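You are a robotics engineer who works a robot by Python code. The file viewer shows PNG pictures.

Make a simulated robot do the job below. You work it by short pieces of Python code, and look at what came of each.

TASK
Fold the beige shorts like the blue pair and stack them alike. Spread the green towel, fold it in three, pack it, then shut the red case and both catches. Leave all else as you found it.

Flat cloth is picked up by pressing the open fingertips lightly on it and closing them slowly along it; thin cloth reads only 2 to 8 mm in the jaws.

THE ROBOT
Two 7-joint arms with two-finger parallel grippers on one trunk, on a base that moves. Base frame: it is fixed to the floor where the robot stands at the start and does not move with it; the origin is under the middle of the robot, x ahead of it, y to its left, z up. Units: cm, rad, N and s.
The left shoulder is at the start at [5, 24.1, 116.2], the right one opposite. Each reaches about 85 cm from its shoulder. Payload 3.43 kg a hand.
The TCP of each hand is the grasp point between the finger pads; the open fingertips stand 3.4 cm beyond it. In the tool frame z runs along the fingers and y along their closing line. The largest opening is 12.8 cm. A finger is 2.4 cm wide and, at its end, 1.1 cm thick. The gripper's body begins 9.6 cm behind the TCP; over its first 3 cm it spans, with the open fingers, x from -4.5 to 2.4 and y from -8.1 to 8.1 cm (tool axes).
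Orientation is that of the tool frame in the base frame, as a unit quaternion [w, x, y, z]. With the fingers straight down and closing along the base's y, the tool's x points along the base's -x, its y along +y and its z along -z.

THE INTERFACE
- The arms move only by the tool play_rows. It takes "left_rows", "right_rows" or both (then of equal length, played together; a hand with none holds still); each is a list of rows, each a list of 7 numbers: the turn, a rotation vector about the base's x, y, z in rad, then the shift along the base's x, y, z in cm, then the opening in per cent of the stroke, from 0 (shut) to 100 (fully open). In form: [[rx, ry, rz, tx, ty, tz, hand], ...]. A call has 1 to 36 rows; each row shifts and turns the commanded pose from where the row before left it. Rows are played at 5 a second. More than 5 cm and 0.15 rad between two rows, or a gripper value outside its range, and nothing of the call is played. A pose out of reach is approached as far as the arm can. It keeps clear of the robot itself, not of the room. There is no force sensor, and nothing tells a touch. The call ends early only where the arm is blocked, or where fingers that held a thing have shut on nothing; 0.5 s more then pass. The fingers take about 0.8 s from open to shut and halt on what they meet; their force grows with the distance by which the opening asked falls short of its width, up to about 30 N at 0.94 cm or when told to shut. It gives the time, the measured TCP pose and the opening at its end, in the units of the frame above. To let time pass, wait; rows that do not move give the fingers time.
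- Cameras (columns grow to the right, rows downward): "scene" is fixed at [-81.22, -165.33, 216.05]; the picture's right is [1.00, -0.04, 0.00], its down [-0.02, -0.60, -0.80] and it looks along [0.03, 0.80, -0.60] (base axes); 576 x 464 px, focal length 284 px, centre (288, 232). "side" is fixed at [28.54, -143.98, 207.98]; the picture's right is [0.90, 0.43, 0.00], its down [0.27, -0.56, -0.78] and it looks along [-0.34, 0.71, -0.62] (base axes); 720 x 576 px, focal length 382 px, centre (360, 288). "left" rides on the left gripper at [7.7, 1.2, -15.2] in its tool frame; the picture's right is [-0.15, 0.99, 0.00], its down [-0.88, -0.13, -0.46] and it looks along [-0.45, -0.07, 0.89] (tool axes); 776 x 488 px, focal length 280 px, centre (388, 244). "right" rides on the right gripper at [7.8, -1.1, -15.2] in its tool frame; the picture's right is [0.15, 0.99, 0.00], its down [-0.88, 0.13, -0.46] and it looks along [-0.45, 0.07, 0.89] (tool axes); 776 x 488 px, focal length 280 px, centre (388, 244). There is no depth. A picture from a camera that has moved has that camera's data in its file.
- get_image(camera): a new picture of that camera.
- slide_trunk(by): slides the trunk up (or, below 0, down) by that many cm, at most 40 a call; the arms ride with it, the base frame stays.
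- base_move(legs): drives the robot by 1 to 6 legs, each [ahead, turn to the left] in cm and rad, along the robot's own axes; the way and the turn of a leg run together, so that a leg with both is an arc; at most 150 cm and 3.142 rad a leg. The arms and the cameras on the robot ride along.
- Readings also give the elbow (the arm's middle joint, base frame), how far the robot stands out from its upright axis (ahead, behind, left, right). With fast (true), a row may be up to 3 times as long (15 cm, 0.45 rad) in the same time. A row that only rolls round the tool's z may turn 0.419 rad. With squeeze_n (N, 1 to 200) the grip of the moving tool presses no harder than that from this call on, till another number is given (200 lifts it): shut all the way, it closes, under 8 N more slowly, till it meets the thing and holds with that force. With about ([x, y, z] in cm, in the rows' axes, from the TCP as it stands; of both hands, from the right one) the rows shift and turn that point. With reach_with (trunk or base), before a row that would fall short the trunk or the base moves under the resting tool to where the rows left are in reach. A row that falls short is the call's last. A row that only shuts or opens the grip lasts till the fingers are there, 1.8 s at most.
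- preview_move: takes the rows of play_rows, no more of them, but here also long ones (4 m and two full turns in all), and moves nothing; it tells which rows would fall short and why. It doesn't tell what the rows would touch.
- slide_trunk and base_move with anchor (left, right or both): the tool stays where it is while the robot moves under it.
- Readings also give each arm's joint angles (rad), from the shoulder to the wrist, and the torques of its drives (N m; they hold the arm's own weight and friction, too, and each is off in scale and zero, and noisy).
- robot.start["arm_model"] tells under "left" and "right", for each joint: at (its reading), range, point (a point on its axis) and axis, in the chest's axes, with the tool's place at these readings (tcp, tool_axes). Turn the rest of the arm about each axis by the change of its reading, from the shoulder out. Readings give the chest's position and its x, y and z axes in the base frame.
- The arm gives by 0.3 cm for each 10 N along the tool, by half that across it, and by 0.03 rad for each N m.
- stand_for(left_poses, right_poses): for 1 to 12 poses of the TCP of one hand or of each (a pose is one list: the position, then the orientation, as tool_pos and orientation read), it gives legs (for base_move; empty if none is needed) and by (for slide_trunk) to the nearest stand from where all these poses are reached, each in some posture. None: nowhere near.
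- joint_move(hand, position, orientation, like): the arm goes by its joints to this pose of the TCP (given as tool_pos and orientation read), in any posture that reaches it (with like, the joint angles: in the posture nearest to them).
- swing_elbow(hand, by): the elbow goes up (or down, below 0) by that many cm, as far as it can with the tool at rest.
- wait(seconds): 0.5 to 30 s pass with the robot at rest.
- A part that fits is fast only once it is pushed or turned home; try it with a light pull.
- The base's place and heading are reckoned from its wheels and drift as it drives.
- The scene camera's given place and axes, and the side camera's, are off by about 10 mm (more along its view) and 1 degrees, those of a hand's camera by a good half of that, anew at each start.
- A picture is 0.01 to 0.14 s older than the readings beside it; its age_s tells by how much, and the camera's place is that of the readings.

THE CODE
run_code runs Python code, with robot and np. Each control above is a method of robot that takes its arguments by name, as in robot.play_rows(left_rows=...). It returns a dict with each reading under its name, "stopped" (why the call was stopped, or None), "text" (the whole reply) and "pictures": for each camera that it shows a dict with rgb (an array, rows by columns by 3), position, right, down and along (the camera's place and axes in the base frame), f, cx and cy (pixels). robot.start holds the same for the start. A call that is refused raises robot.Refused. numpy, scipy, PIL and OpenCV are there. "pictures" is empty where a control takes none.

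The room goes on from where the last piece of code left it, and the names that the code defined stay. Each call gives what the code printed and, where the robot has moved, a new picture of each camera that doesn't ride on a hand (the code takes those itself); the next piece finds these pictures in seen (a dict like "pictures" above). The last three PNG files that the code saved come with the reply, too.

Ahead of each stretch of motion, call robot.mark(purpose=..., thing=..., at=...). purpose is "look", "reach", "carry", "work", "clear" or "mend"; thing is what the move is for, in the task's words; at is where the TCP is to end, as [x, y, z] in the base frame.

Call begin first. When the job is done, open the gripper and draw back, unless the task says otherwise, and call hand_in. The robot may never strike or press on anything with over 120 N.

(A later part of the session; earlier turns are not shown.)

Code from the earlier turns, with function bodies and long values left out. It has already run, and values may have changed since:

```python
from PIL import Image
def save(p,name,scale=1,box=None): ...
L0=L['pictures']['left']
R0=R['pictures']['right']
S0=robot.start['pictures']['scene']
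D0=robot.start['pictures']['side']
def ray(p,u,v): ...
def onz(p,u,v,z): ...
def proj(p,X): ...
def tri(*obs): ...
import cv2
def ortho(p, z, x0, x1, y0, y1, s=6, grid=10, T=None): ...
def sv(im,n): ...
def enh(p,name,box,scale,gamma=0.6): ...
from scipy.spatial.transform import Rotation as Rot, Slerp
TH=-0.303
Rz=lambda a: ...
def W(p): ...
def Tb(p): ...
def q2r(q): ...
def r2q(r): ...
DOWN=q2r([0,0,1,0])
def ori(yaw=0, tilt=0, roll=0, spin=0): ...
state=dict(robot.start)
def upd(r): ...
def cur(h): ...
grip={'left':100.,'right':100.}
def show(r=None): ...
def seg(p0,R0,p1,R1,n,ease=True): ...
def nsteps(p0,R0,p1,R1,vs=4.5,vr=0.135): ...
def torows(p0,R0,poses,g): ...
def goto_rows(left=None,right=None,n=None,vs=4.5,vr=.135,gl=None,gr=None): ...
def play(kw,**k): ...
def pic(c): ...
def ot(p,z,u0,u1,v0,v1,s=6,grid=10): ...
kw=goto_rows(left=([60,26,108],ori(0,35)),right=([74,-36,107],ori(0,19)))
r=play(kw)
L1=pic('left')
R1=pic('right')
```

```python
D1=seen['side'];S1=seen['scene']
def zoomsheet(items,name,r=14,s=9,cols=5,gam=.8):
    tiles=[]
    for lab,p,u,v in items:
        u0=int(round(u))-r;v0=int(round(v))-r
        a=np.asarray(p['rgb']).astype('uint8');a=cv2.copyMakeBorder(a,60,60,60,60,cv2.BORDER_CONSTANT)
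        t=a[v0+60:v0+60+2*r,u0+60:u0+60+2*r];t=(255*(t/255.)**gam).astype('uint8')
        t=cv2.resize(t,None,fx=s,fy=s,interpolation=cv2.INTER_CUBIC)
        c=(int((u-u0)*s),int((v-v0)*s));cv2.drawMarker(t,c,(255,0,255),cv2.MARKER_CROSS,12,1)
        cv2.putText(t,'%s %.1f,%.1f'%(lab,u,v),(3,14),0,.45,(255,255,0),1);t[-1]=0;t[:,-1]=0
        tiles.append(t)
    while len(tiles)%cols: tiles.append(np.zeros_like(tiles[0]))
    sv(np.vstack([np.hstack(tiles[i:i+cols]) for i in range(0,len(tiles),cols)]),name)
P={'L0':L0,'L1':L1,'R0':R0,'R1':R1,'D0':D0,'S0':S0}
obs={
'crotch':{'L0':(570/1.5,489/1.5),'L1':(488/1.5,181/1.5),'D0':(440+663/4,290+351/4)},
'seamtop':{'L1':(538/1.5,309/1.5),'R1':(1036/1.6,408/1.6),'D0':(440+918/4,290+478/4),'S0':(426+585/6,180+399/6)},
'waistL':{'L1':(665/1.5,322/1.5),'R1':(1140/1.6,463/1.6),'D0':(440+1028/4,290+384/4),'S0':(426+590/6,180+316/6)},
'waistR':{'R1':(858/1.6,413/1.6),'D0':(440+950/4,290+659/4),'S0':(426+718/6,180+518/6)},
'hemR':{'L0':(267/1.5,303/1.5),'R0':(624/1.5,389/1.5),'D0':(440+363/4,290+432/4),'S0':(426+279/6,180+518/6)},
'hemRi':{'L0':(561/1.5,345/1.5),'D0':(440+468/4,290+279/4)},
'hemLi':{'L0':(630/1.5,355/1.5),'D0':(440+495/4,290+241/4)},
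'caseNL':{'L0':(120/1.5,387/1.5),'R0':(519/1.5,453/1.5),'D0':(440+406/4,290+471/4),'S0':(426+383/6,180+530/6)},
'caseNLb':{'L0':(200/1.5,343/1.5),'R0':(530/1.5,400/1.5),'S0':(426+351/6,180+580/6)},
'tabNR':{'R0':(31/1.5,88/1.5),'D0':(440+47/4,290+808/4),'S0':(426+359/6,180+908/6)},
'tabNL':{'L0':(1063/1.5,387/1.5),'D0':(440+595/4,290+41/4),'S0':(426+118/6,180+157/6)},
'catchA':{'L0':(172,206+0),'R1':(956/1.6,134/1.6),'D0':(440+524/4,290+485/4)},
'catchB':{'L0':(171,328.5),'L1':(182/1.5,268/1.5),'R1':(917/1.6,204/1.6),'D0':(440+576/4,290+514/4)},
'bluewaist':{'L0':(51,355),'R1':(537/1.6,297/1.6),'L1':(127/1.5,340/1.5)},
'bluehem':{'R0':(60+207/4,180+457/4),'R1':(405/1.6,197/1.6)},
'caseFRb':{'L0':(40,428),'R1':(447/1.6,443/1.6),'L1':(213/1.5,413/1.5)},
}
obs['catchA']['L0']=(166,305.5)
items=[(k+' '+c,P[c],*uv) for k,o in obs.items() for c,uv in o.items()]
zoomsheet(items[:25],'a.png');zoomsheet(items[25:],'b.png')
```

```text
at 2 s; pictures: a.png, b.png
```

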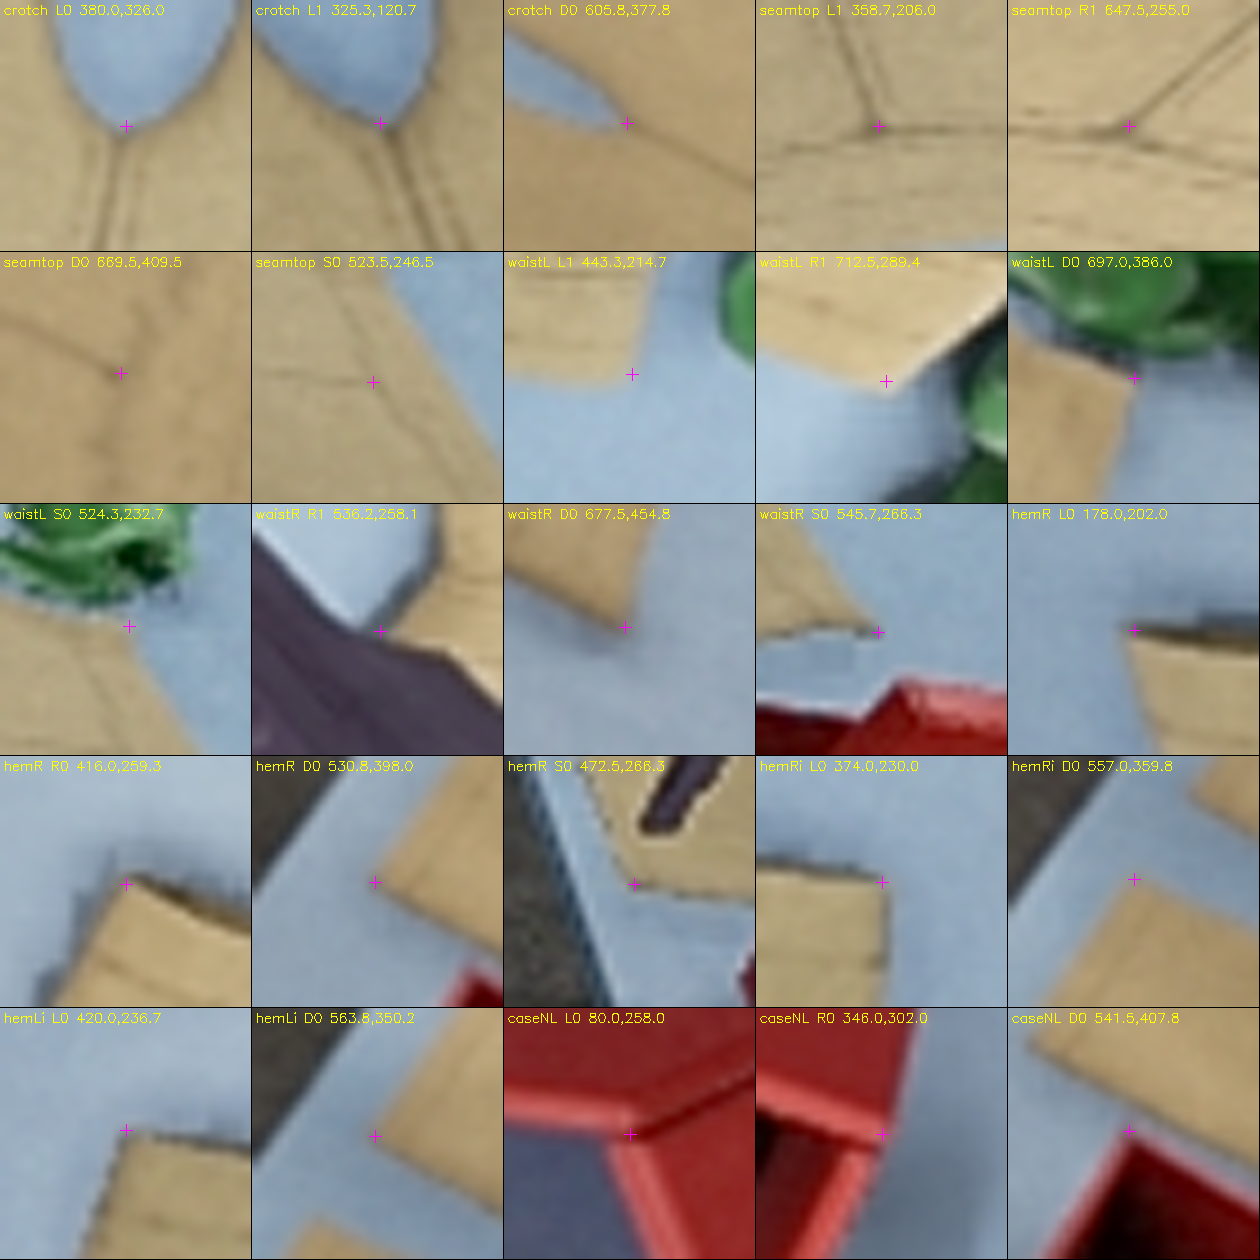

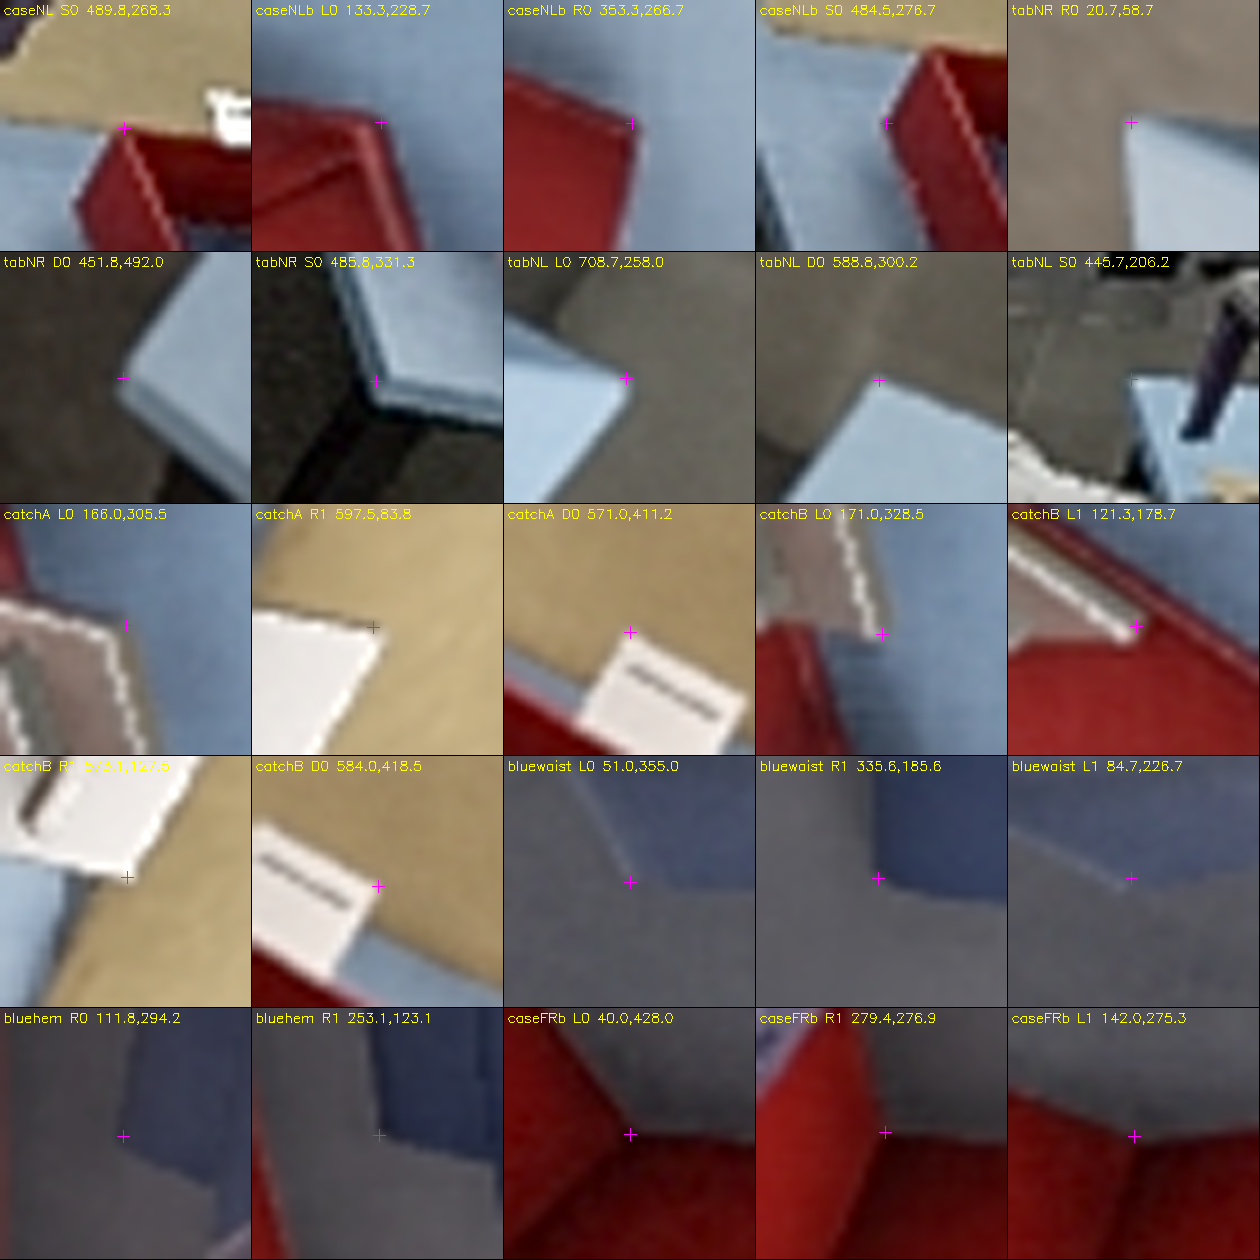

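```python
from scipy.optimize import least_squares
camof={'L0':'left','L1':'left','R0':'right','R1':'right','D0':'side','S0':'scene','D1':'side','S1':'scene'}
P.update(D1=D1,S1=S1)
CAL={c:np.zeros(6) for c in('left','right','side','scene')}
def fix(p,c,cal=None):
    x=(cal or CAL)[c];M=np.stack([p['right'],p['down'],p['along']],1)
    M2=M@Rot.from_rotvec(x[:3]).as_matrix();q=dict(p)
    q['position']=np.array(p['position'])+M@x[3:];q['right'],q['down'],q['along']=M2.T
    return q
def tips(pos,R): return [pos+R.apply([sx*1.2,sy*6.4,3.4]) for sy in(-1,1) for sx in (1,-1)]
st0={h:(np.array(robot.start[h+'_tool_pos']),q2r(robot.start[h+'_orientation'])) for h in('left','right')}
st1={h:cur(h) for h in('left','right')}
known=[]  # (pic, X, uv, sigma)
def bundle(obs,known):
    names=list(obs);cs=list(CAL)
    X0=np.array([tri(*[(P[c],*uv) for c,uv in obs[n].items()])[0] for n in names])
    def res(x):
        cal={c:x[6*i:6*i+6] for i,c in enumerate(cs)};X=x[24:].reshape(-1,3);r=[]
        F={k:fix(P[k],camof[k],cal) for k in P}
        for n,Xi in zip(names,X):
            for c,uv in obs[n].items(): r+=list((proj(F[c],Xi)-uv)/.7)
        for c,Xi,uv,s in known: r+=list((proj(F[c],Xi)-uv)/s)
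        for c in cs:
            k=1 if c in('side','scene') else .55
            r+=list(cal[c][:3]/(.012*k))+list(cal[c][3:]/(np.array([.7,.7,1.5])*k))
        return np.array(r)
    s=least_squares(res,np.r_[np.zeros(24),X0.ravel()],loss='soft_l1')
    for i,c in enumerate(cs): CAL[c]=s.x[6*i:6*i+6];print(c,np.degrees(CAL[c][:3]).round(2),CAL[c][3:].round(2))
    X=s.x[24:].reshape(-1,3)
    for n,Xi in zip(names,X): print(n,Tb(Xi).round(1),[ (c,round(float(np.linalg.norm(proj(fix(P[c],camof[c]),Xi)-uv)),1)) for c,uv in obs[n].items()])
    print([np.round(proj(fix(P[c],camof[c]),Xi)-uv,1).tolist() for c,Xi,uv,s in known])
    return dict(zip(names,X))
del obs['waistR']['R1']
XX=bundle(obs,known)
items=[]
for k,h,st in(('L1','left',st1),('R1','right',st1)):
    for X in tips(*st[h]): items.append((k,P[k],*proj(fix(P[k],camof[k]),X)))
for k,st in(('D0',st0),('D1',st1),('S0',st0)):
    for h in('left','right'):
        t=tips(*st[h])
        for X in((t[0]+t[1])/2,(t[2]+t[3])/2): items.append((k+h,P[k],*proj(fix(P[k],camof[k]),X)))
zoomsheet(items,'a.png',cols=4,r=16)
```

```text
left [-0.96 -0.16 -0.54] [-0.13  0.06 -0.41]
right [ 0.13 -0.06  0.02] [0.26 0.01 0.64]
side [ 0.5  -0.53 -0.32] [-0.44 -0.17  0.84]
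scene [-0.36 -0.34  0.34] [-0.22  0.34 -0.46]
crotch [73.  16.8 79. ] [('L0', 0.6), ('L1', 0.4), ('D0', 0.3)]
seamtop [95.8 17.1 79.5] [('L1', 0.3), ('R1', 0.2), ('D0', 0.8), ('S0', 0.5)]
waistL [101.6  36.1  80.8] [('L1', 0.4), ('R1', 0.3), ('D0', 1.3), ('S0', 1.1)]
waistR [101.9  -3.   80. ] [('D0', 0.0), ('S0', 0.0)]
hemR [ 54.6 -14.7  78.9] [('L0', 0.3), ('R0', 0.2), ('D0', 0.4), ('S0', 0.7)]
hemRi [54.5 13.2 78.7] [('L0', 0.1), ('D0', 0.4)]
hemLi [54.3 20.1 79.1] [('L0', 0.2), ('D0', 0.5)]
caseNL [ 60.5 -22.5  86.6] [('L0', 0.4), ('R0', 0.2), ('D0', 0.9), ('S0', 0.5)]
caseNLb [ 60.4 -22.6  78.3] [('L0', 0.2), ('R0', 0.4), ('S0', 0.7)]
tabNR [ 51.5 -66.4  77.6] [('R0', 0.1), ('D0', 0.2), ('S0', 0.8)]
tabNL [50.5 64.6 79.2] [('L0', 0.1), ('D0', 0.2), ('S0', 0.9)]
catchA [ 68.6 -15.2  84.7] [('L0', 0.2), ('R1', 0.2), ('D0', 0.3)]
catchB [ 73.1 -15.1  85. ] [('L0', 0.7), ('L1', 0.1), ('R1', 0.4), ('D0', 0.2)]
bluewaist [ 89.8 -43.6  79.7] [('L0', 0.7), ('R1', 0.6), ('L1', 0.5)]
bluehem [ 81.7 -55.7  78.6] [('R0', 0.3), ('R1', 0.3)]
caseFRb [117.7 -56.9  79.2] [('L0', 0.3), ('R1', 0.8), ('L1', 0.4)]
[]
at 2 s; pictures: a.png
```

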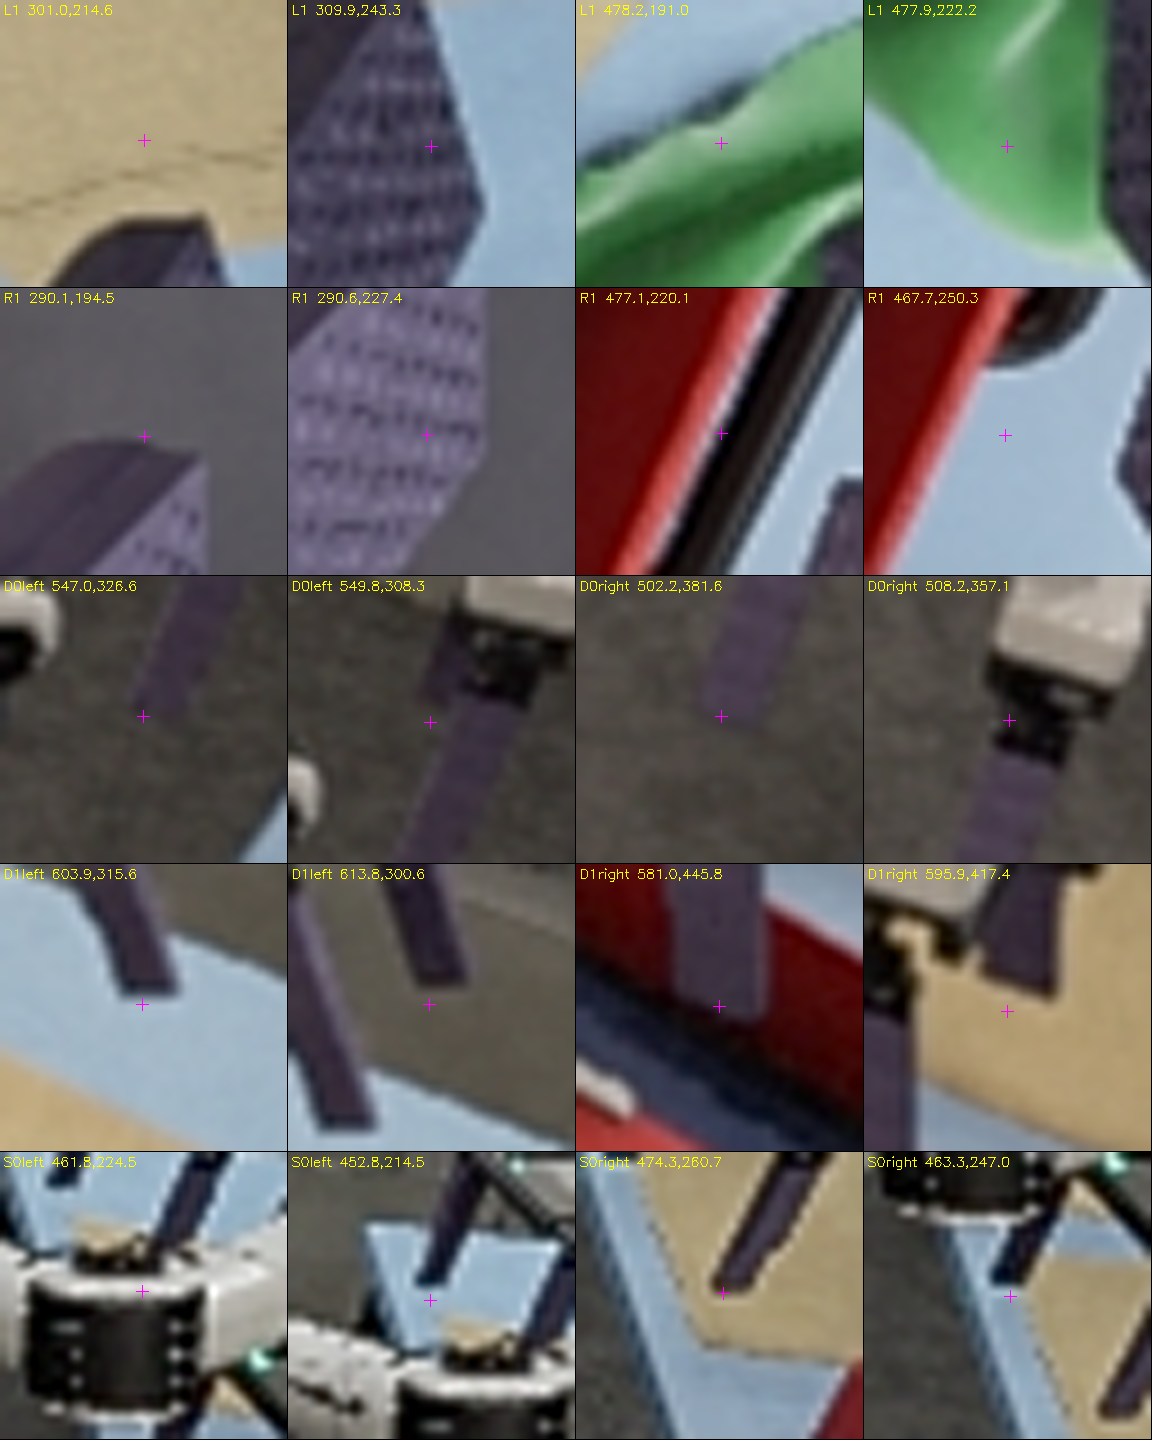

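```python
def tipsx(pos,R,hw=1.1): return [pos+R.apply([sx*hw,sy*6.4,3.4]) for sy in(-1,1) for sx in (1,-1)]
tl=tipsx(*st1['left']);tr=tipsx(*st1['right'])
known=[('L1',tl[0],(307.8,223.0),1.5),('L1',tl[1],(315.8,250.6),1.5),('L1',tl[2],(489.3,200.5),1.5),('L1',tl[3],(488.5,230.2),1.5),
('R1',tr[0],(296.8,196.6),1.5),('R1',tr[1],(296.6,229.8),1.5),('R1',tr[2],(489.6,225.2),1.5),('R1',tr[3],(480.2,254.6),1.5)]
mid=lambda st,h,i:(tips(*st[h])[2*i]+tips(*st[h])[2*i+1])/2
known+=[('D1',mid(st1,'left',0),(604.8,314.3),.8),('D1',mid(st1,'left',1),(615.2,298.7),.8),('D1',mid(st1,'right',1),(597.5,414.6),.8),('D0',mid(st0,'left',0),(548.7,326.2),1),('D0',mid(st0,'right',0),(502.8,381.2),1),
('S0',mid(st0,'left',1),(452.8,212.8),.7),('S0',mid(st0,'right',1),(463.2,245.5),.7),('S0',mid(st0,'right',0),(475,260.3),.9)]
level=['tabNR','tabNL']
def bundle(obs,known,level=level):
    names=list(obs);cs=list(CAL)
    X0=np.array([tri(*[(P[c],*uv) for c,uv in obs[n].items()])[0] for n in names])
    def res(x):
        cal={c:x[6*i:6*i+6] for i,c in enumerate(cs)};X=x[24:].reshape(-1,3);r=[]
        F={k:fix(P[k],camof[k],cal) for k in P}
        for n,Xi in zip(names,X):
            for c,uv in obs[n].items(): r+=list((proj(F[c],Xi)-uv)/.7)
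        for c,Xi,uv,s in known: r+=list((proj(F[c],Xi)-uv)/s)
        zs=np.array([X[names.index(n),2] for n in level]);r+=list((zs-zs.mean())/.05)
        for c in cs:
            k=1 if c in('side','scene') else .55
            r+=list(cal[c][:3]/(.012*k))+list(cal[c][3:]/(np.array([.7,.7,1.5])*k))
        return np.array(r)
    s=least_squares(res,np.r_[np.zeros(24),X0.ravel()],loss='soft_l1')
    for i,c in enumerate(cs): CAL[c]=s.x[6*i:6*i+6];print(c,np.degrees(CAL[c][:3]).round(2),CAL[c][3:].round(2))
    X=s.x[24:].reshape(-1,3)
    for n,Xi in zip(names,X): print(n,Tb(Xi).round(1),[ (c,round(float(np.linalg.norm(proj(fix(P[c],camof[c]),Xi)-uv)),1)) for c,uv in obs[n].items()])
    print([np.round(proj(fix(P[c],camof[c]),Xi)-uv,1).tolist() for c,Xi,uv,s in known])
    return dict(zip(names,X))
XX=bundle(obs,known)
F=lambda k:fix(P[k],camof[k])
gam=lambda im,g=.6:(255*(im/255.)**g).astype('uint8')
sv(np.hstack([gam(ot(F(k),79.5,52,100,-62,-16,s=10,grid=5),.5) for k in('D0','R1')]),'a.png')
sv(np.hstack([gam(ot(F(k),79.5,52,100,-62,-16,s=10,grid=5),.5) for k in('S0','L1')]),'b.png')
sv(ot(F('L1'),79,45,135,-30,75,s=10),'c.png')
```

```text
left [-0.75 -0.27 -0.83] [-0.69 -0.43  0.01]
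right [ 0.68 -0.01 -0.09] [-0.39 -0.14  1.19]
side [ 0.36 -0.73 -0.12] [-0.28 -0.06  0.63]
scene [-0.65 -0.39  0.35] [-0.1   0.27 -0.28]
crotch [73.  16.1 78.2] [('L0', 1.1), ('L1', 0.7), ('D0', 0.4)]
seamtop [95.7 16.4 78.6] [('L1', 0.2), ('R1', 0.2), ('D0', 0.7), ('S0', 0.6)]
waistL [101.5  35.5  79.8] [('L1', 0.4), ('R1', 0.3), ('D0', 1.2), ('S0', 1.0)]
waistR [101.9  -3.5  79.2] [('D0', 0.0), ('S0', 0.1)]
hemR [ 54.6 -15.4  78.4] [('L0', 0.9), ('R0', 0.4), ('D0', 0.5), ('S0', 0.7)]
hemRi [54.3 12.5 77.9] [('L0', 0.0), ('D0', 0.0)]
hemLi [54.1 19.4 78.2] [('L0', 0.2), ('D0', 0.9)]
caseNL [ 60.4 -23.2  86.1] [('L0', 0.3), ('R0', 0.1), ('D0', 0.7), ('S0', 0.5)]
caseNLb [ 60.2 -23.2  77.8] [('L0', 0.0), ('R0', 0.2), ('S0', 0.8)]
tabNR [ 51.6 -67.   77.2] [('R0', 0.2), ('D0', 0.5), ('S0', 0.9)]
tabNL [50.5 65.5 77.2] [('L0', 0.2), ('D0', 0.6), ('S0', 0.4)]
catchA [ 68.6 -15.8  84.1] [('L0', 0.4), ('R1', 0.2), ('D0', 0.5)]
catchB [ 73.1 -15.8  84.3] [('L0', 1.1), ('L1', 0.1), ('R1', 0.7), ('D0', 0.2)]
bluewaist [ 89.8 -44.2  79.1] [('L0', 0.7), ('R1', 0.9), ('L1', 0.5)]
bluehem [ 81.8 -56.3  77.8] [('R0', 0.9), ('R1', 1.1)]
caseFRb [117.5 -57.3  78.7] [('L0', 0.3), ('R1', 0.1), ('L1', 0.3)]
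[[0.3, -0.0], [0.1, -1.1], [-0.3, -0.3], [-0.4, -1.1], [0.3, 2.6], [0.4, 0.4], [-1.0, 0.6], [-1.0, -0.4], [0.3, -0.6], [-0.1, -0.1], [-0.4, 0.7], [-0.6, -1.4], [0.5, -1.4], [0.4, 0.3], [0.3, 0.2], [-0.4, -0.9]]
at 2 s; pictures: a.png, b.png, c.png
```

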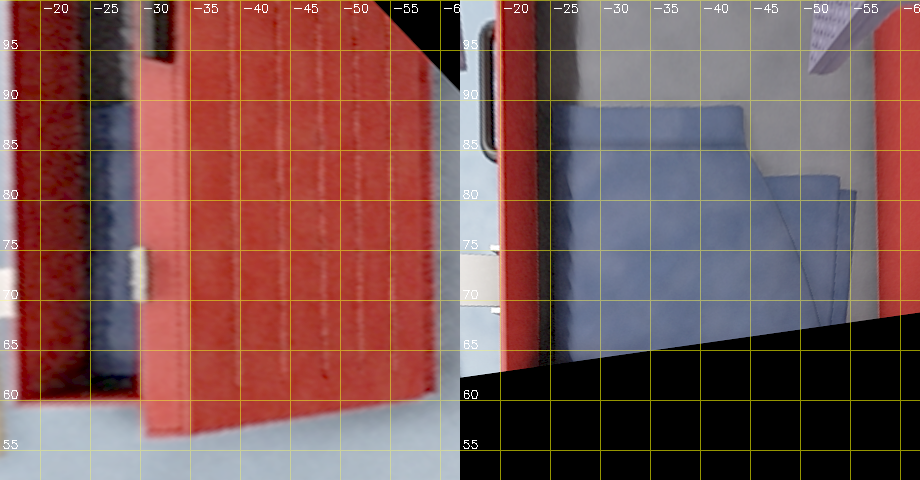

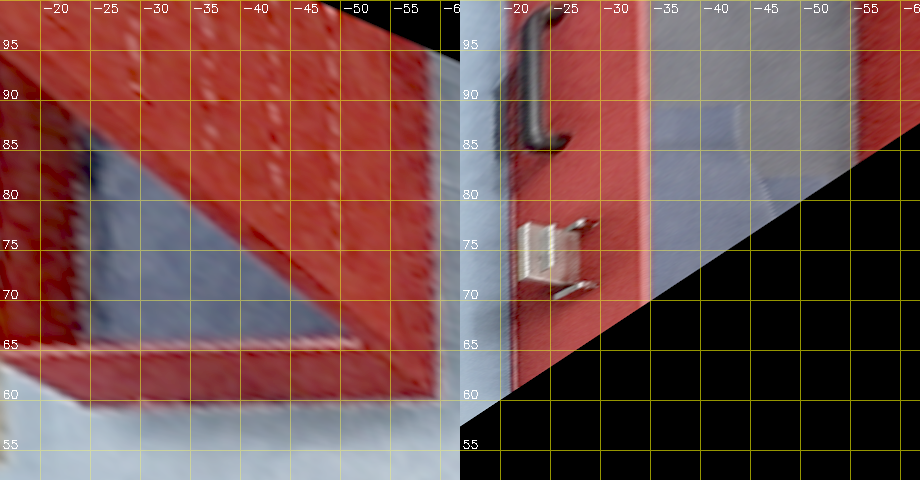

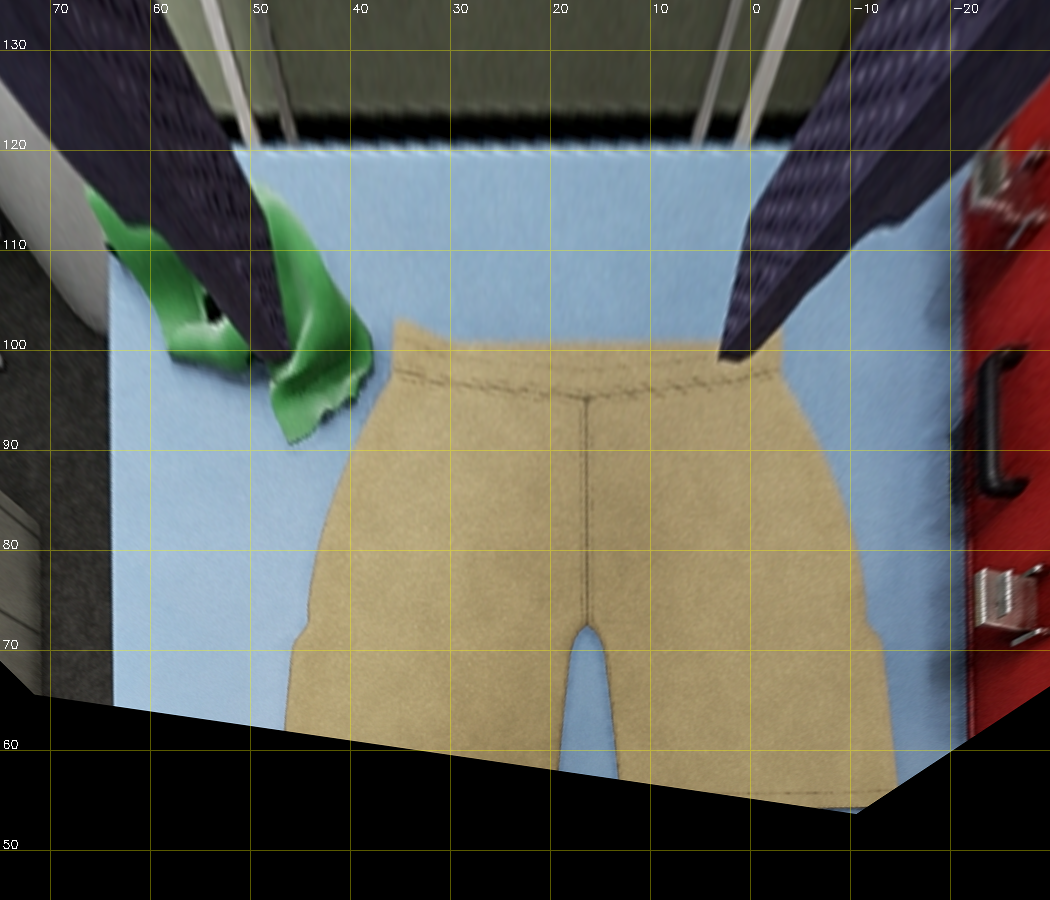

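```python
def overlay(p,box,scale,pts=(),lines=(),g=.75):
    a=gam(np.asarray(p['rgb'])[box[1]:box[3],box[0]:box[2]],g)
    a=cv2.resize(a,None,fx=scale,fy=scale,interpolation=cv2.INTER_CUBIC)
    f=lambda X:tuple(((proj(p,X)-box[:2])*scale).astype(int).tolist())
    for A,B,c in lines: cv2.line(a,f(A),f(B),c,1)
    for X,l in pts: cv2.drawMarker(a,f(X),(255,0,255),cv2.MARKER_CROSS,10,1);cv2.putText(a,l,f(X),0,.45,(255,255,0),1)
    return a
def boxl(x0,x1,y0,y1,z0,z1,c):
    import itertools
    V=list(itertools.product((x0,x1),(y0,y1),(z0,z1)));return [(a,b,c) for a,b in itertools.combinations(V,2) if sum(i!=j for i,j in zip(a,b))==1]
ln=boxl(-20,5,-17,17,77,85,(255,255,0))+boxl(-11,13,-16,16,100,128,(255,0,255))+boxl(-10,10,-27,27,0,20,(0,255,0))
sv(overlay(F('D1'),(380,190,520,450),5,lines=ln),'a.png');sv(overlay(F('S1'),(340,160,440,335),7,lines=ln),'b.png')
```

```text
at 2 s; pictures: a.png, b.png
```

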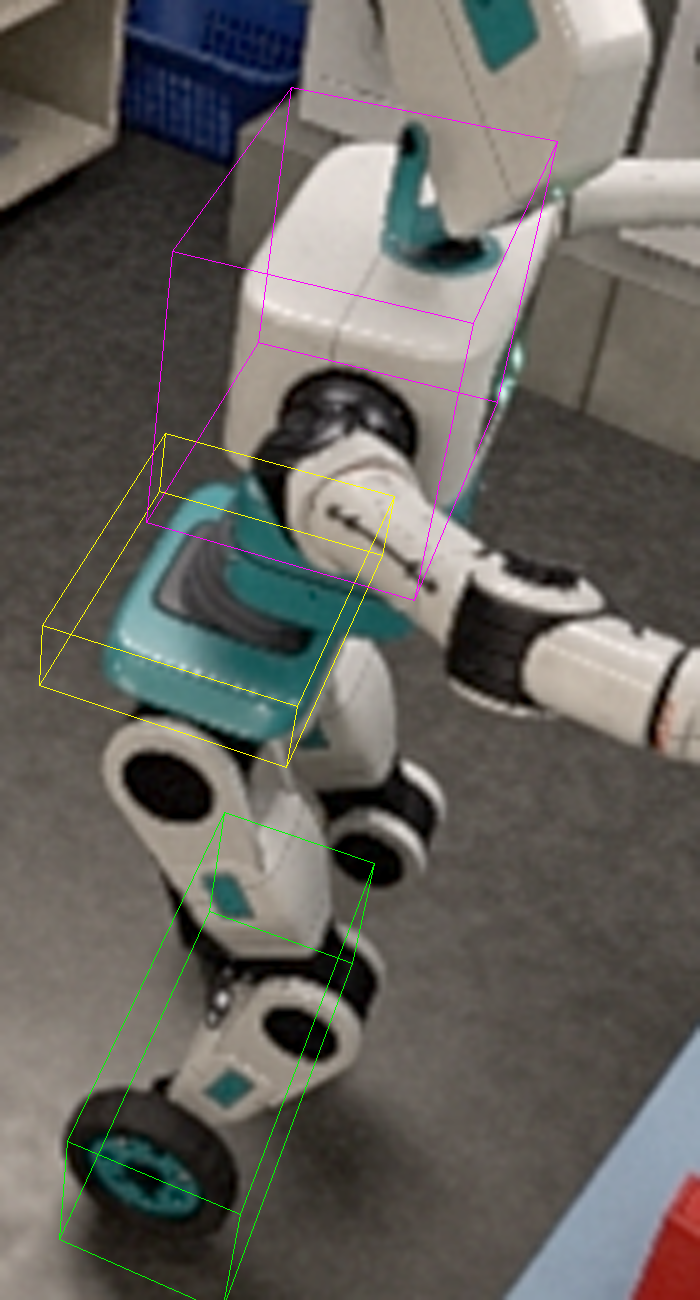

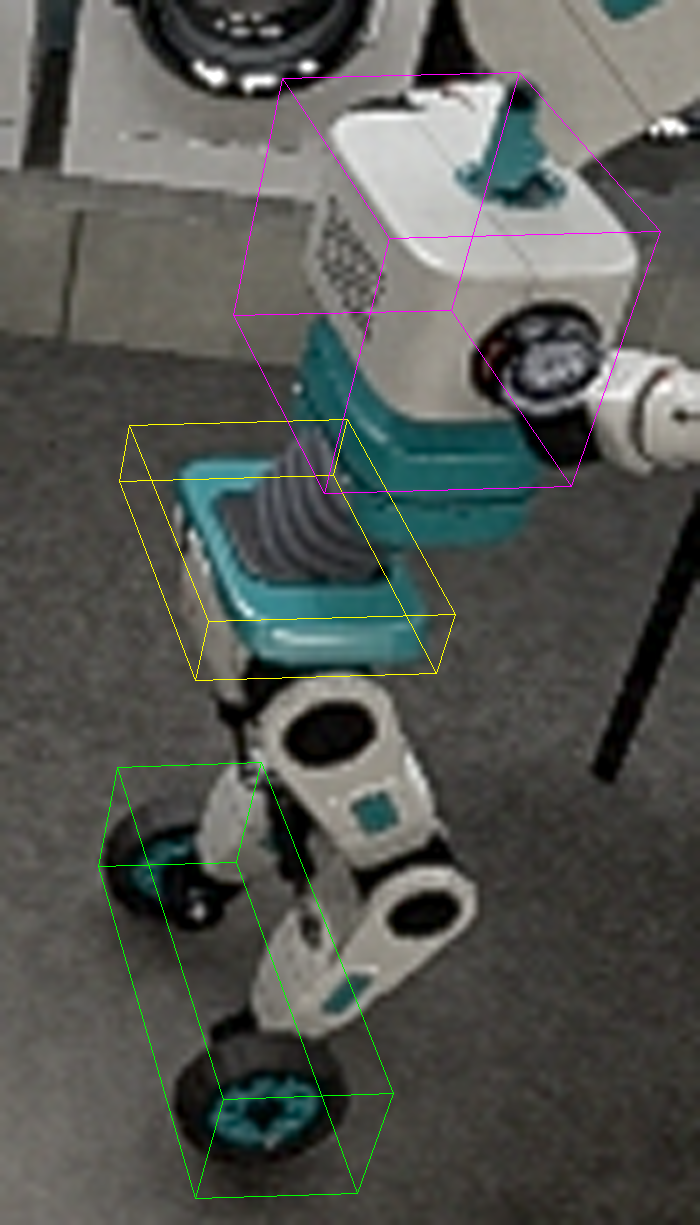

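```python
AM=robot.start['arm_model']
def rodr(a,t):
    K=np.array([[0,-a[2],a[1]],[a[2],0,-a[0]],[-a[1],a[0],0]]);return np.eye(3)+np.sin(t)*K+(1-np.cos(t))*K@K
def fk(h,q):
    m=AM[h];R=np.eye(3);t=np.zeros(3);pts=[];ax=[]
    for i in range(7):
        a=np.array(m['axis'][i]);a=a/np.linalg.norm(a);p=np.array(m['point'][i])
        pts.append(R@p+t);ax.append(R@a)
        Ri=rodr(a,q[i]-m['at'][i]);t=R@(p-Ri@p)+t;R=R@Ri
    return R@np.array(m['tcp'])+t,R@np.array(m['tool_axes']).T,np.array(pts),np.array(ax)
def ik(h,p,R,q0,it=60,mid=.02):
    rg=np.array(AM[h]['range']);q=np.array(q0,float);c=rg.mean(1);w=(rg[:,1]-rg[:,0])/2
    for k in range(it):
        pp,RR,pts,ax=fk(h,q)
        e=np.r_[(p-pp)/30,Rot.from_matrix(R@RR.T).as_rotvec()]
        J=np.vstack([np.cross(ax,pp-pts).T/30,ax.T])
        x=(q-c)/w; Wi=np.diag(np.clip(1.02-x**4,.02,1))
        Jp=Wi@J.T@np.linalg.inv(J@Wi@J.T+1e-3*np.eye(6))
        dq=Jp@e+((np.eye(7)-Jp@J)@(-x**5*mid*5) if k<it-8 else 0)
        dq*=min(1,.3/(np.abs(dq).max()+1e-9));q=np.clip(q+dq,rg[:,0]+.01,rg[:,1]-.01)
    pp,RR,pts,ax=fk(h,q)
    return q,np.linalg.norm(p-pp)+30*Rot.from_matrix(R@RR.T).magnitude(),pts
def tochest(p,R,b):  # b=(u,v,heading deg,chest z); p table coords, R base rotation
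    Rb=Rz(-np.radians(b[2]));return Rb.apply(np.array(p,float)-[b[0],b[1],b[3]]),(Rb*Rz(-TH)*R).as_matrix()
QN={'left':[1.2,.5,-1.0,1.4,1.2,-1.3,.7],'right':[1.2,.5,1.0,1.4,-1.2,-1.3,-.7]}
def check(h,poses,q0=None,pr=True):
    q=q0 if q0 is not None else QN[h];out=[]
    for p,R,b in poses:
        q,e,pts=ik(h,*tochest(p,R,b),q)
        tb=lambda x:Rz(np.radians(b[2])).apply(x)+[b[0],b[1],b[3]]
        if pr: print(h[0],np.round(p,0),b,'err %.1f'%e,'q',q.round(2),'elb',tb(pts[3]).round(0),'wr(chest)',pts[5].round(0),'d %.0f'%np.linalg.norm(pts[5]-pts[1]))
        out.append((q,e))
    return out
for h in('left','right'):
    p,R,pts,_=fk(h,state[h+'_joint angles']);print(p+state['chest position'],state[h+'_tool_pos'],np.linalg.norm(pts[3]-pts[1]),np.linalg.norm(pts[5]-pts[3]))
b1=(32.5,-2,48,112);b2=(32.5,-2,8,112)
check('left',[([57.5,44,81],ori(0,0),b1),([57.5,16,100],ori(0,0),b1),([57.5,16,100],ori(0,0),b2),([57.5,-11.6,82],ori(0,0),b2),([57.5,-11.6,82],ori(0,-10),b2)])
ps=[([97,33,81],ori(0,35),b1),([97,16,95],ori(0,35),b1),([97,16,95],ori(0,35),b2),([97,0,82],ori(0,35,15),b2)]
check('right',ps);check('right',ps,state['right_joint angles']);
```

```text
[ 64.98723874   6.86601243 108.0748686 ] [65.02, 6.92, 108.04] 31.068664384805896 30.058579832148702
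[ 59.85734231 -56.42112387 106.93136562] [59.89, -56.43, 106.98] 31.05956208235091 30.071533463910008
l [58. 44. 81.] (32.5, -2, 48, 112) err 0.0 q [ 1.43  0.47 -1.59  1.47  1.45 -1.47  0.17] elb [ 28.  47. 108.] wr(chest) [51. 12. -7.] d 48
l [ 58.  16. 100.] (32.5, -2, 48, 112) err 0.0 q [ 2.    0.04 -1.56  1.79  1.99 -1.5   0.9 ] elb [ 37.  38. 125.] wr(chest) [30. -7. 12.] d 41
l [ 58.  16. 100.] (32.5, -2, 8, 112) err 0.0 q [ 2.09  0.77 -1.61  2.36  2.06 -1.54  1.43] elb [ 52.  45. 124.] wr(chest) [27. 14. 12.] d 27
l [ 58. -12.  82.] (32.5, -2, 8, 112) err 0.0 q [ 1.46 -0.24 -1.71  1.76  1.44 -1.49  1.87] elb [ 65.  17. 108.] wr(chest) [ 23. -13.  -6.] d 42
l [ 58. -12.  82.] (32.5, -2, 8, 112) err 0.0 q [ 1.43 -0.22 -1.68  1.65  1.6  -1.47  1.72] elb [ 65.  18. 108.] wr(chest) [ 27. -14.  -7.] d 44
r [97 33 81] (32.5, -2, 48, 112) err 0.0 q [ 0.95 -0.06 -0.28  0.86 -0.34 -1.49  1.06] elb [70.  7. 96.] wr(chest) [ 60. -14. -12.] d 57
r [97 16 95] (32.5, -2, 48, 112) err 0.0 q [ 0.82 -0.25  0.28  1.73 -0.8  -1.84  0.24] elb [64.  8. 93.] wr(chest) [ 47. -26.   2.] d 43
r [97 16 95] (32.5, -2, 8, 112) err 0.0 q [ 1.6  -0.33 -1.51  0.62  1.   -1.34  1.13] elb [ 68.  -9. 113.] wr(chest) [53. 11.  2.] d 59
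r [97  0 82] (32.5, -2, 8, 112) err 0.0 q [ 1.22  0.4  -1.42  1.44  0.74 -1.1   1.37] elb [ 70. -32. 102.] wr(chest) [ 50. -10. -11.] d 49
r [97 33 81] (32.5, -2, 48, 112) err 34.6 q [-1.14  2.56  0.77  1.2  -1.74  1.03 -1.2 ] elb [ 82.  -7. 122.] wr(chest) [ 57. -31.   1.] d 53
r [97 16 95] (32.5, -2, 48, 112) err 0.0 q [-0.93  2.44  0.74  1.73 -1.77  1.24 -1.33] elb [ 82. -12. 126.] wr(chest) [ 47. -26.   2.] d 43
r [97 16 95] (32.5, -2, 8, 112) err 54.3 q [-1.14  2.56  1.24  1.43 -1.87  1.25 -1.43] elb [ 67. -37. 123.] wr(chest) [ 52. -20.  10.] d 49
r [97  0 82] (32.5, -2, 8, 112) err 28.5 q [-1.14  2.56  0.84  1.6  -2.16  0.65 -1.18] elb [ 68. -37. 122.] wr(chest) [ 50. -22.  -3.] d 45
at 2 s; pictures: none, as the robot has not moved
```

```python
QN['right']=[1.5,.4,-1.3,1.3,1.2,-1.3,.7]
b1=(32.5,0,45,114);b2=(32.5,0,6,114)
check('left',[([57.5,44,81],ori(0,0),b1),([57.5,20,100],ori(0,0),b1),([57.5,20,100],ori(0,0),b2),([57.5,-11.6,82],ori(0,0),b2)])
ps=[([95,31,98],ori(0,35),b1),([97,33,81],ori(0,35),b1),([97,12,95],ori(0,35),b1),([97,12,95],ori(0,35),b2),([97,0,82],ori(0,35,15),b2)]
o=check('right',ps)
def jpath(h,qa,qb,n=10):
    b=state['robot x, y, heading']
    for t in np.linspace(0,1,n+1):
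        p,R,pts,_=fk(h,np.array(qa)*(1-t)+np.array(qb)*t);f=lambda x:Tb(Rz(b[2]).apply(x)+[b[0],b[1],state['chest position'][2]]).round(0)
        print('%.1f'%t,f(p),'wr',f(pts[5]),'el',f(pts[3]))
jpath('right',state['right_joint angles'],o[0][0])
```

```text
l [58. 44. 81.] (32.5, 0, 45, 114) err 0.0 q [ 1.37  0.53 -1.58  1.57  1.4  -1.46  0.26] elb [ 28.  50. 108.] wr(chest) [49. 13. -9.] d 46
l [ 58.  20. 100.] (32.5, 0, 45, 114) err 0.0 q [ 1.95  0.14 -1.6   1.86  1.94 -1.49  0.91] elb [ 38.  43. 125.] wr(chest) [32. -4. 10.] d 40
l [ 58.  20. 100.] (32.5, 0, 6, 114) err 0.0 q [ 2.06  0.9  -1.65  2.43  2.   -1.54  1.41] elb [ 51.  49. 124.] wr(chest) [27. 17. 10.] d 25
l [ 58. -12.  82.] (32.5, 0, 6, 114) err 0.0 q [ 1.36 -0.26 -1.7   1.69  1.35 -1.52  1.87] elb [ 65.  18. 107.] wr(chest) [ 24. -14.  -8.] d 43
r [95 31 98] (32.5, 0, 45, 114) err 0.0 q [ 1.7   0.36 -1.69  1.18  1.1  -1.57  1.61] elb [ 80.   1. 118.] wr(chest) [ 57. -13.   3.] d 53
r [97 33 81] (32.5, 0, 45, 114) err 0.0 q [ 1.31  0.22 -1.54  0.85  0.77 -1.34  1.56] elb [ 77.   4. 106.] wr(chest) [ 59. -13. -14.] d 57
r [97 12 95] (32.5, 0, 45, 114) err 0.0 q [ 1.65  0.99 -1.66  1.86  1.   -1.59  1.65] elb [ 84. -18. 115.] wr(chest) [ 45. -28.   0.] d 40
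r [97 12 95] (32.5, 0, 6, 114) err 0.0 q [ 1.57 -0.11 -1.55  0.95  0.98 -1.36  1.22] elb [ 70. -15. 114.] wr(chest) [52.  7.  0.] d 56
r [97  0 82] (32.5, 0, 6, 114) err 0.0 q [ 1.19  0.4  -1.42  1.41  0.72 -1.05  1.33] elb [ 68. -31. 103.] wr(chest) [ 50. -10. -13.] d 49
0.0 [ 74. -36. 107.] wr [ 66. -36. 129.] el [ 36. -38. 126.]
0.1 [ 75. -44. 113.] wr [ 61. -47. 131.] el [ 31. -43. 127.]
0.2 [ 75. -53. 116.] wr [ 55. -56. 128.] el [ 27. -47. 124.]
0.3 [ 74. -60. 114.] wr [ 51. -61. 120.] el [ 24. -50. 120.]
0.4 [ 74. -64. 108.] wr [ 51. -61. 111.] el [ 23. -50. 114.]
0.5 [ 76. -62.  99.] wr [ 54. -55. 103.] el [ 25. -48. 109.]
0.6 [ 80. -52.  91.] wr [ 59. -45.  99.] el [ 29. -45. 105.]
0.7 [ 82. -36.  88.] wr [ 63. -31. 100.] el [ 34. -39. 105.]
0.8 [ 81. -20.  89.] wr [ 65. -17. 105.] el [ 39. -33. 107.]
0.9 [76. -7. 94.] wr [ 63.  -5. 113.] el [ 42. -27. 113.]
1.0 [ 70.  -1. 100.] wr [ 58.   5. 120.] el [ 43. -21. 120.]
at 2 s; pictures: none, as the robot has not moved
```

```python
def basenow():
    b=state['robot x, y, heading'];uv=Tb([b[0],b[1],0]);return (round(float(uv[0]),2),round(float(uv[1]),2),round(float(np.degrees(b[2]-TH)),2),state['chest position'][2])
def ride(p,R,bfrom,bto):
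    # pose (table coords, R) wanted at stand bfrom -> the same robot-frame pose at stand bto
    d=Rz(np.radians(bto[2]-bfrom[2]));return d.apply(np.array(p,float)-[bfrom[0],bfrom[1],0])+[bto[0],bto[1],0],d*R
b0=basenow()
pl,Rl=ride([57.5,44,101],ori(0,0),b1,b0);pr_,Rr=ride([93,31,100],ori(0,35),b1,b0);print(pl,pr_)
kw=goto_rows(left=(pl,Rl),right=([58,-14,106],ori(0,15)))
t=robot.preview_move(**kw)['text'];print(t)
if 'every row' in t:
    robot.mark(purpose='reach',thing='beige shorts',at=W([58,-14,106]).tolist())
    r=play(kw);show(r)
    R2=pic('right');L2=pic('left')
    jpath('right',state['right_joint angles'],o[0][0])
    save(R2,'r.png',1.4)
```

```text
[ 42.28180121  27.57992708 101.        ] [ 67.75820523  -0.35218417 100.        ]
every row is in reach
left uvz [ 42.2   27.55 100.97] z-axis [ 0. -0. -1.] y-axis [0.47 0.88 0.  ] w 12.8 elbow [ 20.  46. 118.] q [ 1.63  0.54 -1.39  1.6   1.62 -1.78  0.27]
right uvz [ 57.99 -14.05 106.03] z-axis [ 0.26 -0.   -0.96] y-axis [0. 1. 0.] w 12.8 elbow [ 34. -38. 131.] q [-0.78  2.28  0.9   1.74 -1.32  1.34 -2.11]
base uv [-0.2  0.1] hd 0.305 chest z 116.24 t 4.5
0.0 [ 58. -14. 106.] wr [ 52. -14. 129.] el [ 34. -38. 131.]
0.1 [ 61. -17. 110.] wr [ 53. -25. 130.] el [ 29. -44. 130.]
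0.2 [ 65. -21. 115.] wr [ 52. -36. 129.] el [ 25. -48. 126.]
0.3 [ 70. -28. 118.] wr [ 52. -42. 124.] el [ 23. -50. 121.]
0.4 [ 74. -35. 117.] wr [ 53. -45. 117.] el [ 23. -50. 115.]
0.5 [ 78. -37. 112.] wr [ 55. -41. 111.] el [ 26. -48. 110.]
0.6 [ 82. -33. 104.] wr [ 58. -34. 107.] el [ 30. -44. 106.]
0.7 [ 83. -23.  98.] wr [ 61. -24. 107.] el [ 35. -39. 106.]
0.8 [ 80. -12.  95.] wr [ 62. -13. 110.] el [ 39. -33. 108.]
0.9 [75. -4. 96.] wr [ 61.  -3. 114.] el [ 42. -27. 113.]
1.0 [ 70.  -1. 100.] wr [ 58.   5. 120.] el [ 43. -21. 120.]
at 4 s; pictures: scene, side, r.png
```

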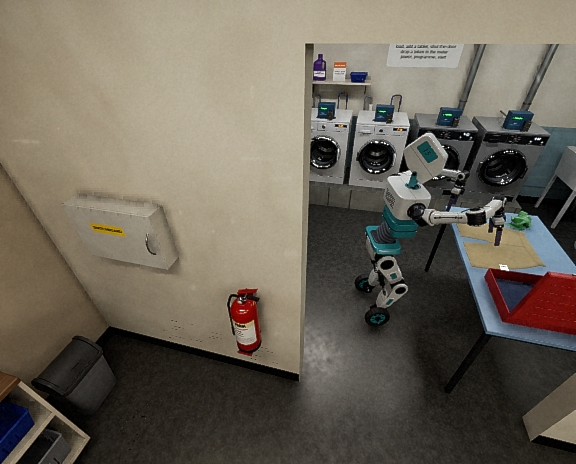

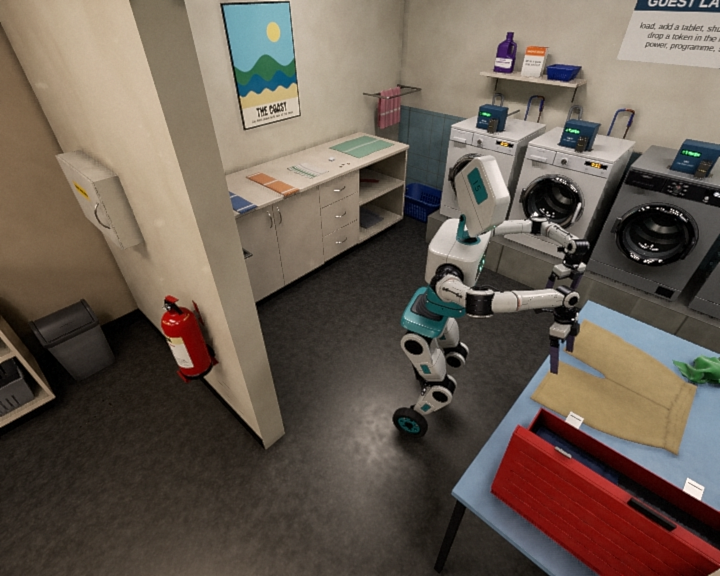

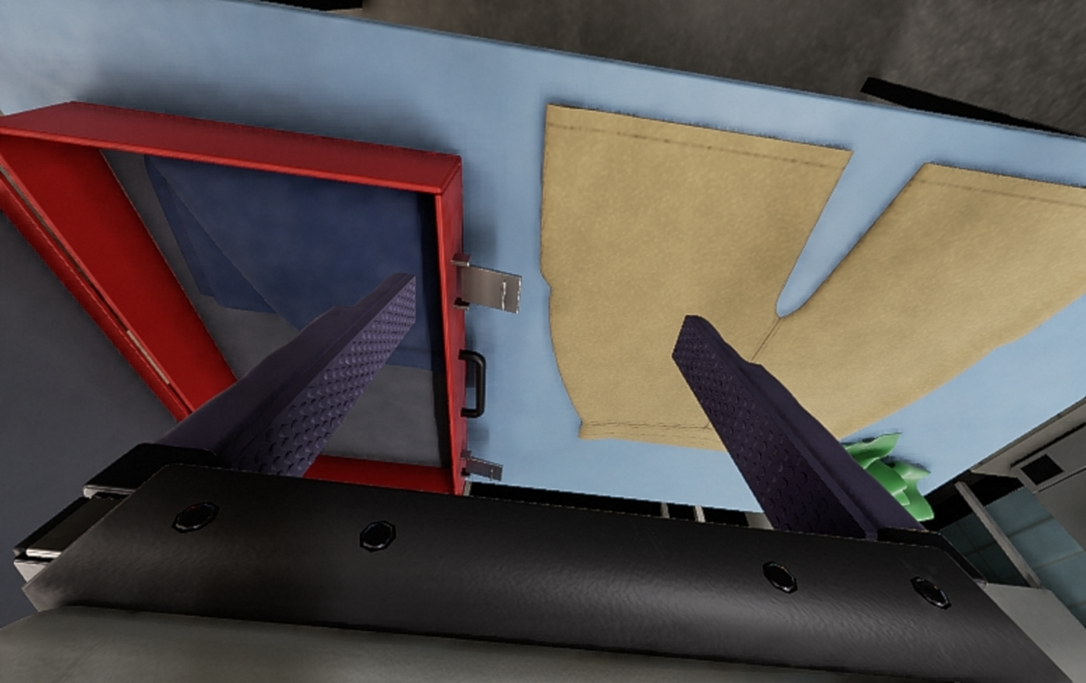

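```python
robot.mark(purpose='reach',thing='beige shorts',at=W(pr_).tolist())
try:
    r=upd(robot.joint_move(hand='right',position=W(pr_).tolist(),orientation=r2q(Rr),like=[1.7,.4,-1.6,1.25,1.1,-1.55,1.6]));show(r);print(r['text'][:300])
except robot.Refused as e: print('refused',e)
```

```text
left uvz [ 42.29  27.61 100.95] z-axis [ 0. -0. -1.] y-axis [0.47 0.88 0.  ] w 12.8 elbow [ 20.  46. 118.] q [ 1.64  0.54 -1.41  1.59  1.64 -1.77  0.27]
right uvz [ 67.79  -0.3  100.02] z-axis [ 0.51 -0.26 -0.82] y-axis [ 0.46  0.89 -0.  ] w 12.8 elbow [ 43. -21. 118.] q [ 1.64  0.36 -1.59  1.25  1.03 -1.66  1.64]
base uv [-0.2  0.1] hd 0.305 chest z 116.26 t 10.2
clock: 10.2
left_tool_pos: [48.6, 13.73, 100.95]
left_orientation: [0.001, 0.384, 0.923, 0.0]
left_gripper_width: 12.8
left_joint angles: [1.641, 0.541, -1.407, 1.592, 1.635, -1.768, 0.272]
left_joint torques: [13.77, 0.5, 5.78, 0.49, 0.09, 0.28, -0.18]
left_elbow: [32.5, 38.4, 118.5]
right_tool_pos
at 10 s; pictures: scene, side
```

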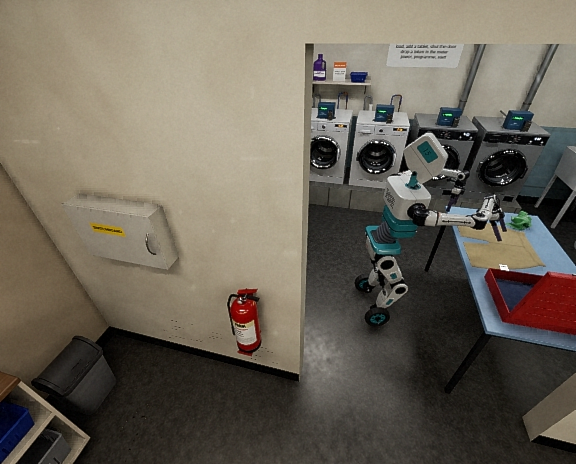

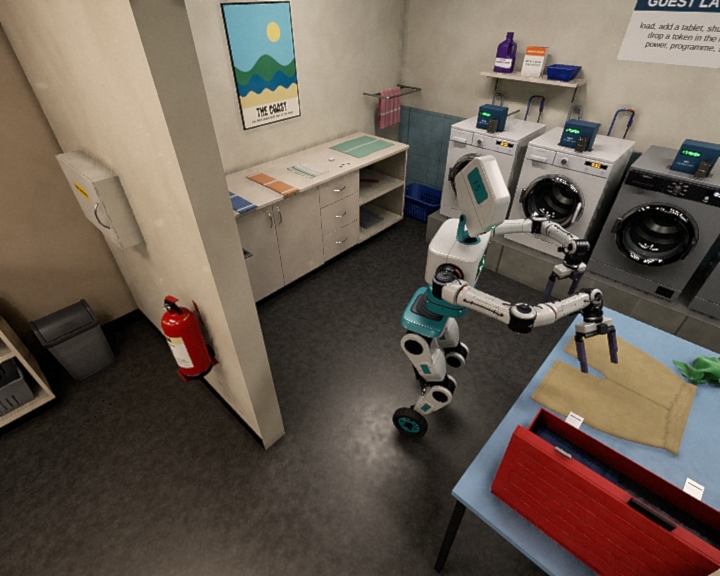

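```python
robot.mark(purpose='reach',thing='beige shorts',at=W([93,31,100]).tolist())
r=upd(robot.base_move(legs=[[12,-.44],[16,0],[5.2,.92]]));show(r)
L3=pic('left');R3=pic('right')
save(L3,'l.png',1.4);save(R3,'r.png',1.4)
sv(np.hstack([ot(fix(L3,'left'),78.2,45,125,0,70,s=9),ot(fix(R3,'right'),78.6,45,125,0,70,s=9)]),'o.png')
```

```text
STOPPED: stopped in leg 3: the robot was blocked (the scanner: something stands in the base's way); the commanded pose is now the measured one
left uvz [ 61.46  40.56 100.97] z-axis [ 0.  0. -1.] y-axis [0.12 0.99 0.  ] w 12.8 elbow [ 34.  50. 118.] q [ 1.64  0.54 -1.4   1.59  1.64 -1.77  0.27]
right uvz [ 95.19  23.49 100.01] z-axis [ 0.57 -0.06 -0.82] y-axis [0.11 0.99 0.  ] w 12.8 elbow [ 80.  -5. 118.] q [ 1.64  0.36 -1.59  1.26  1.02 -1.66  1.64]
base uv [31.4 -0.2] hd 0.668 chest z 116.26 t 19.2
at 19 s; pictures: scene, side, l.png, r.png, o.png
```

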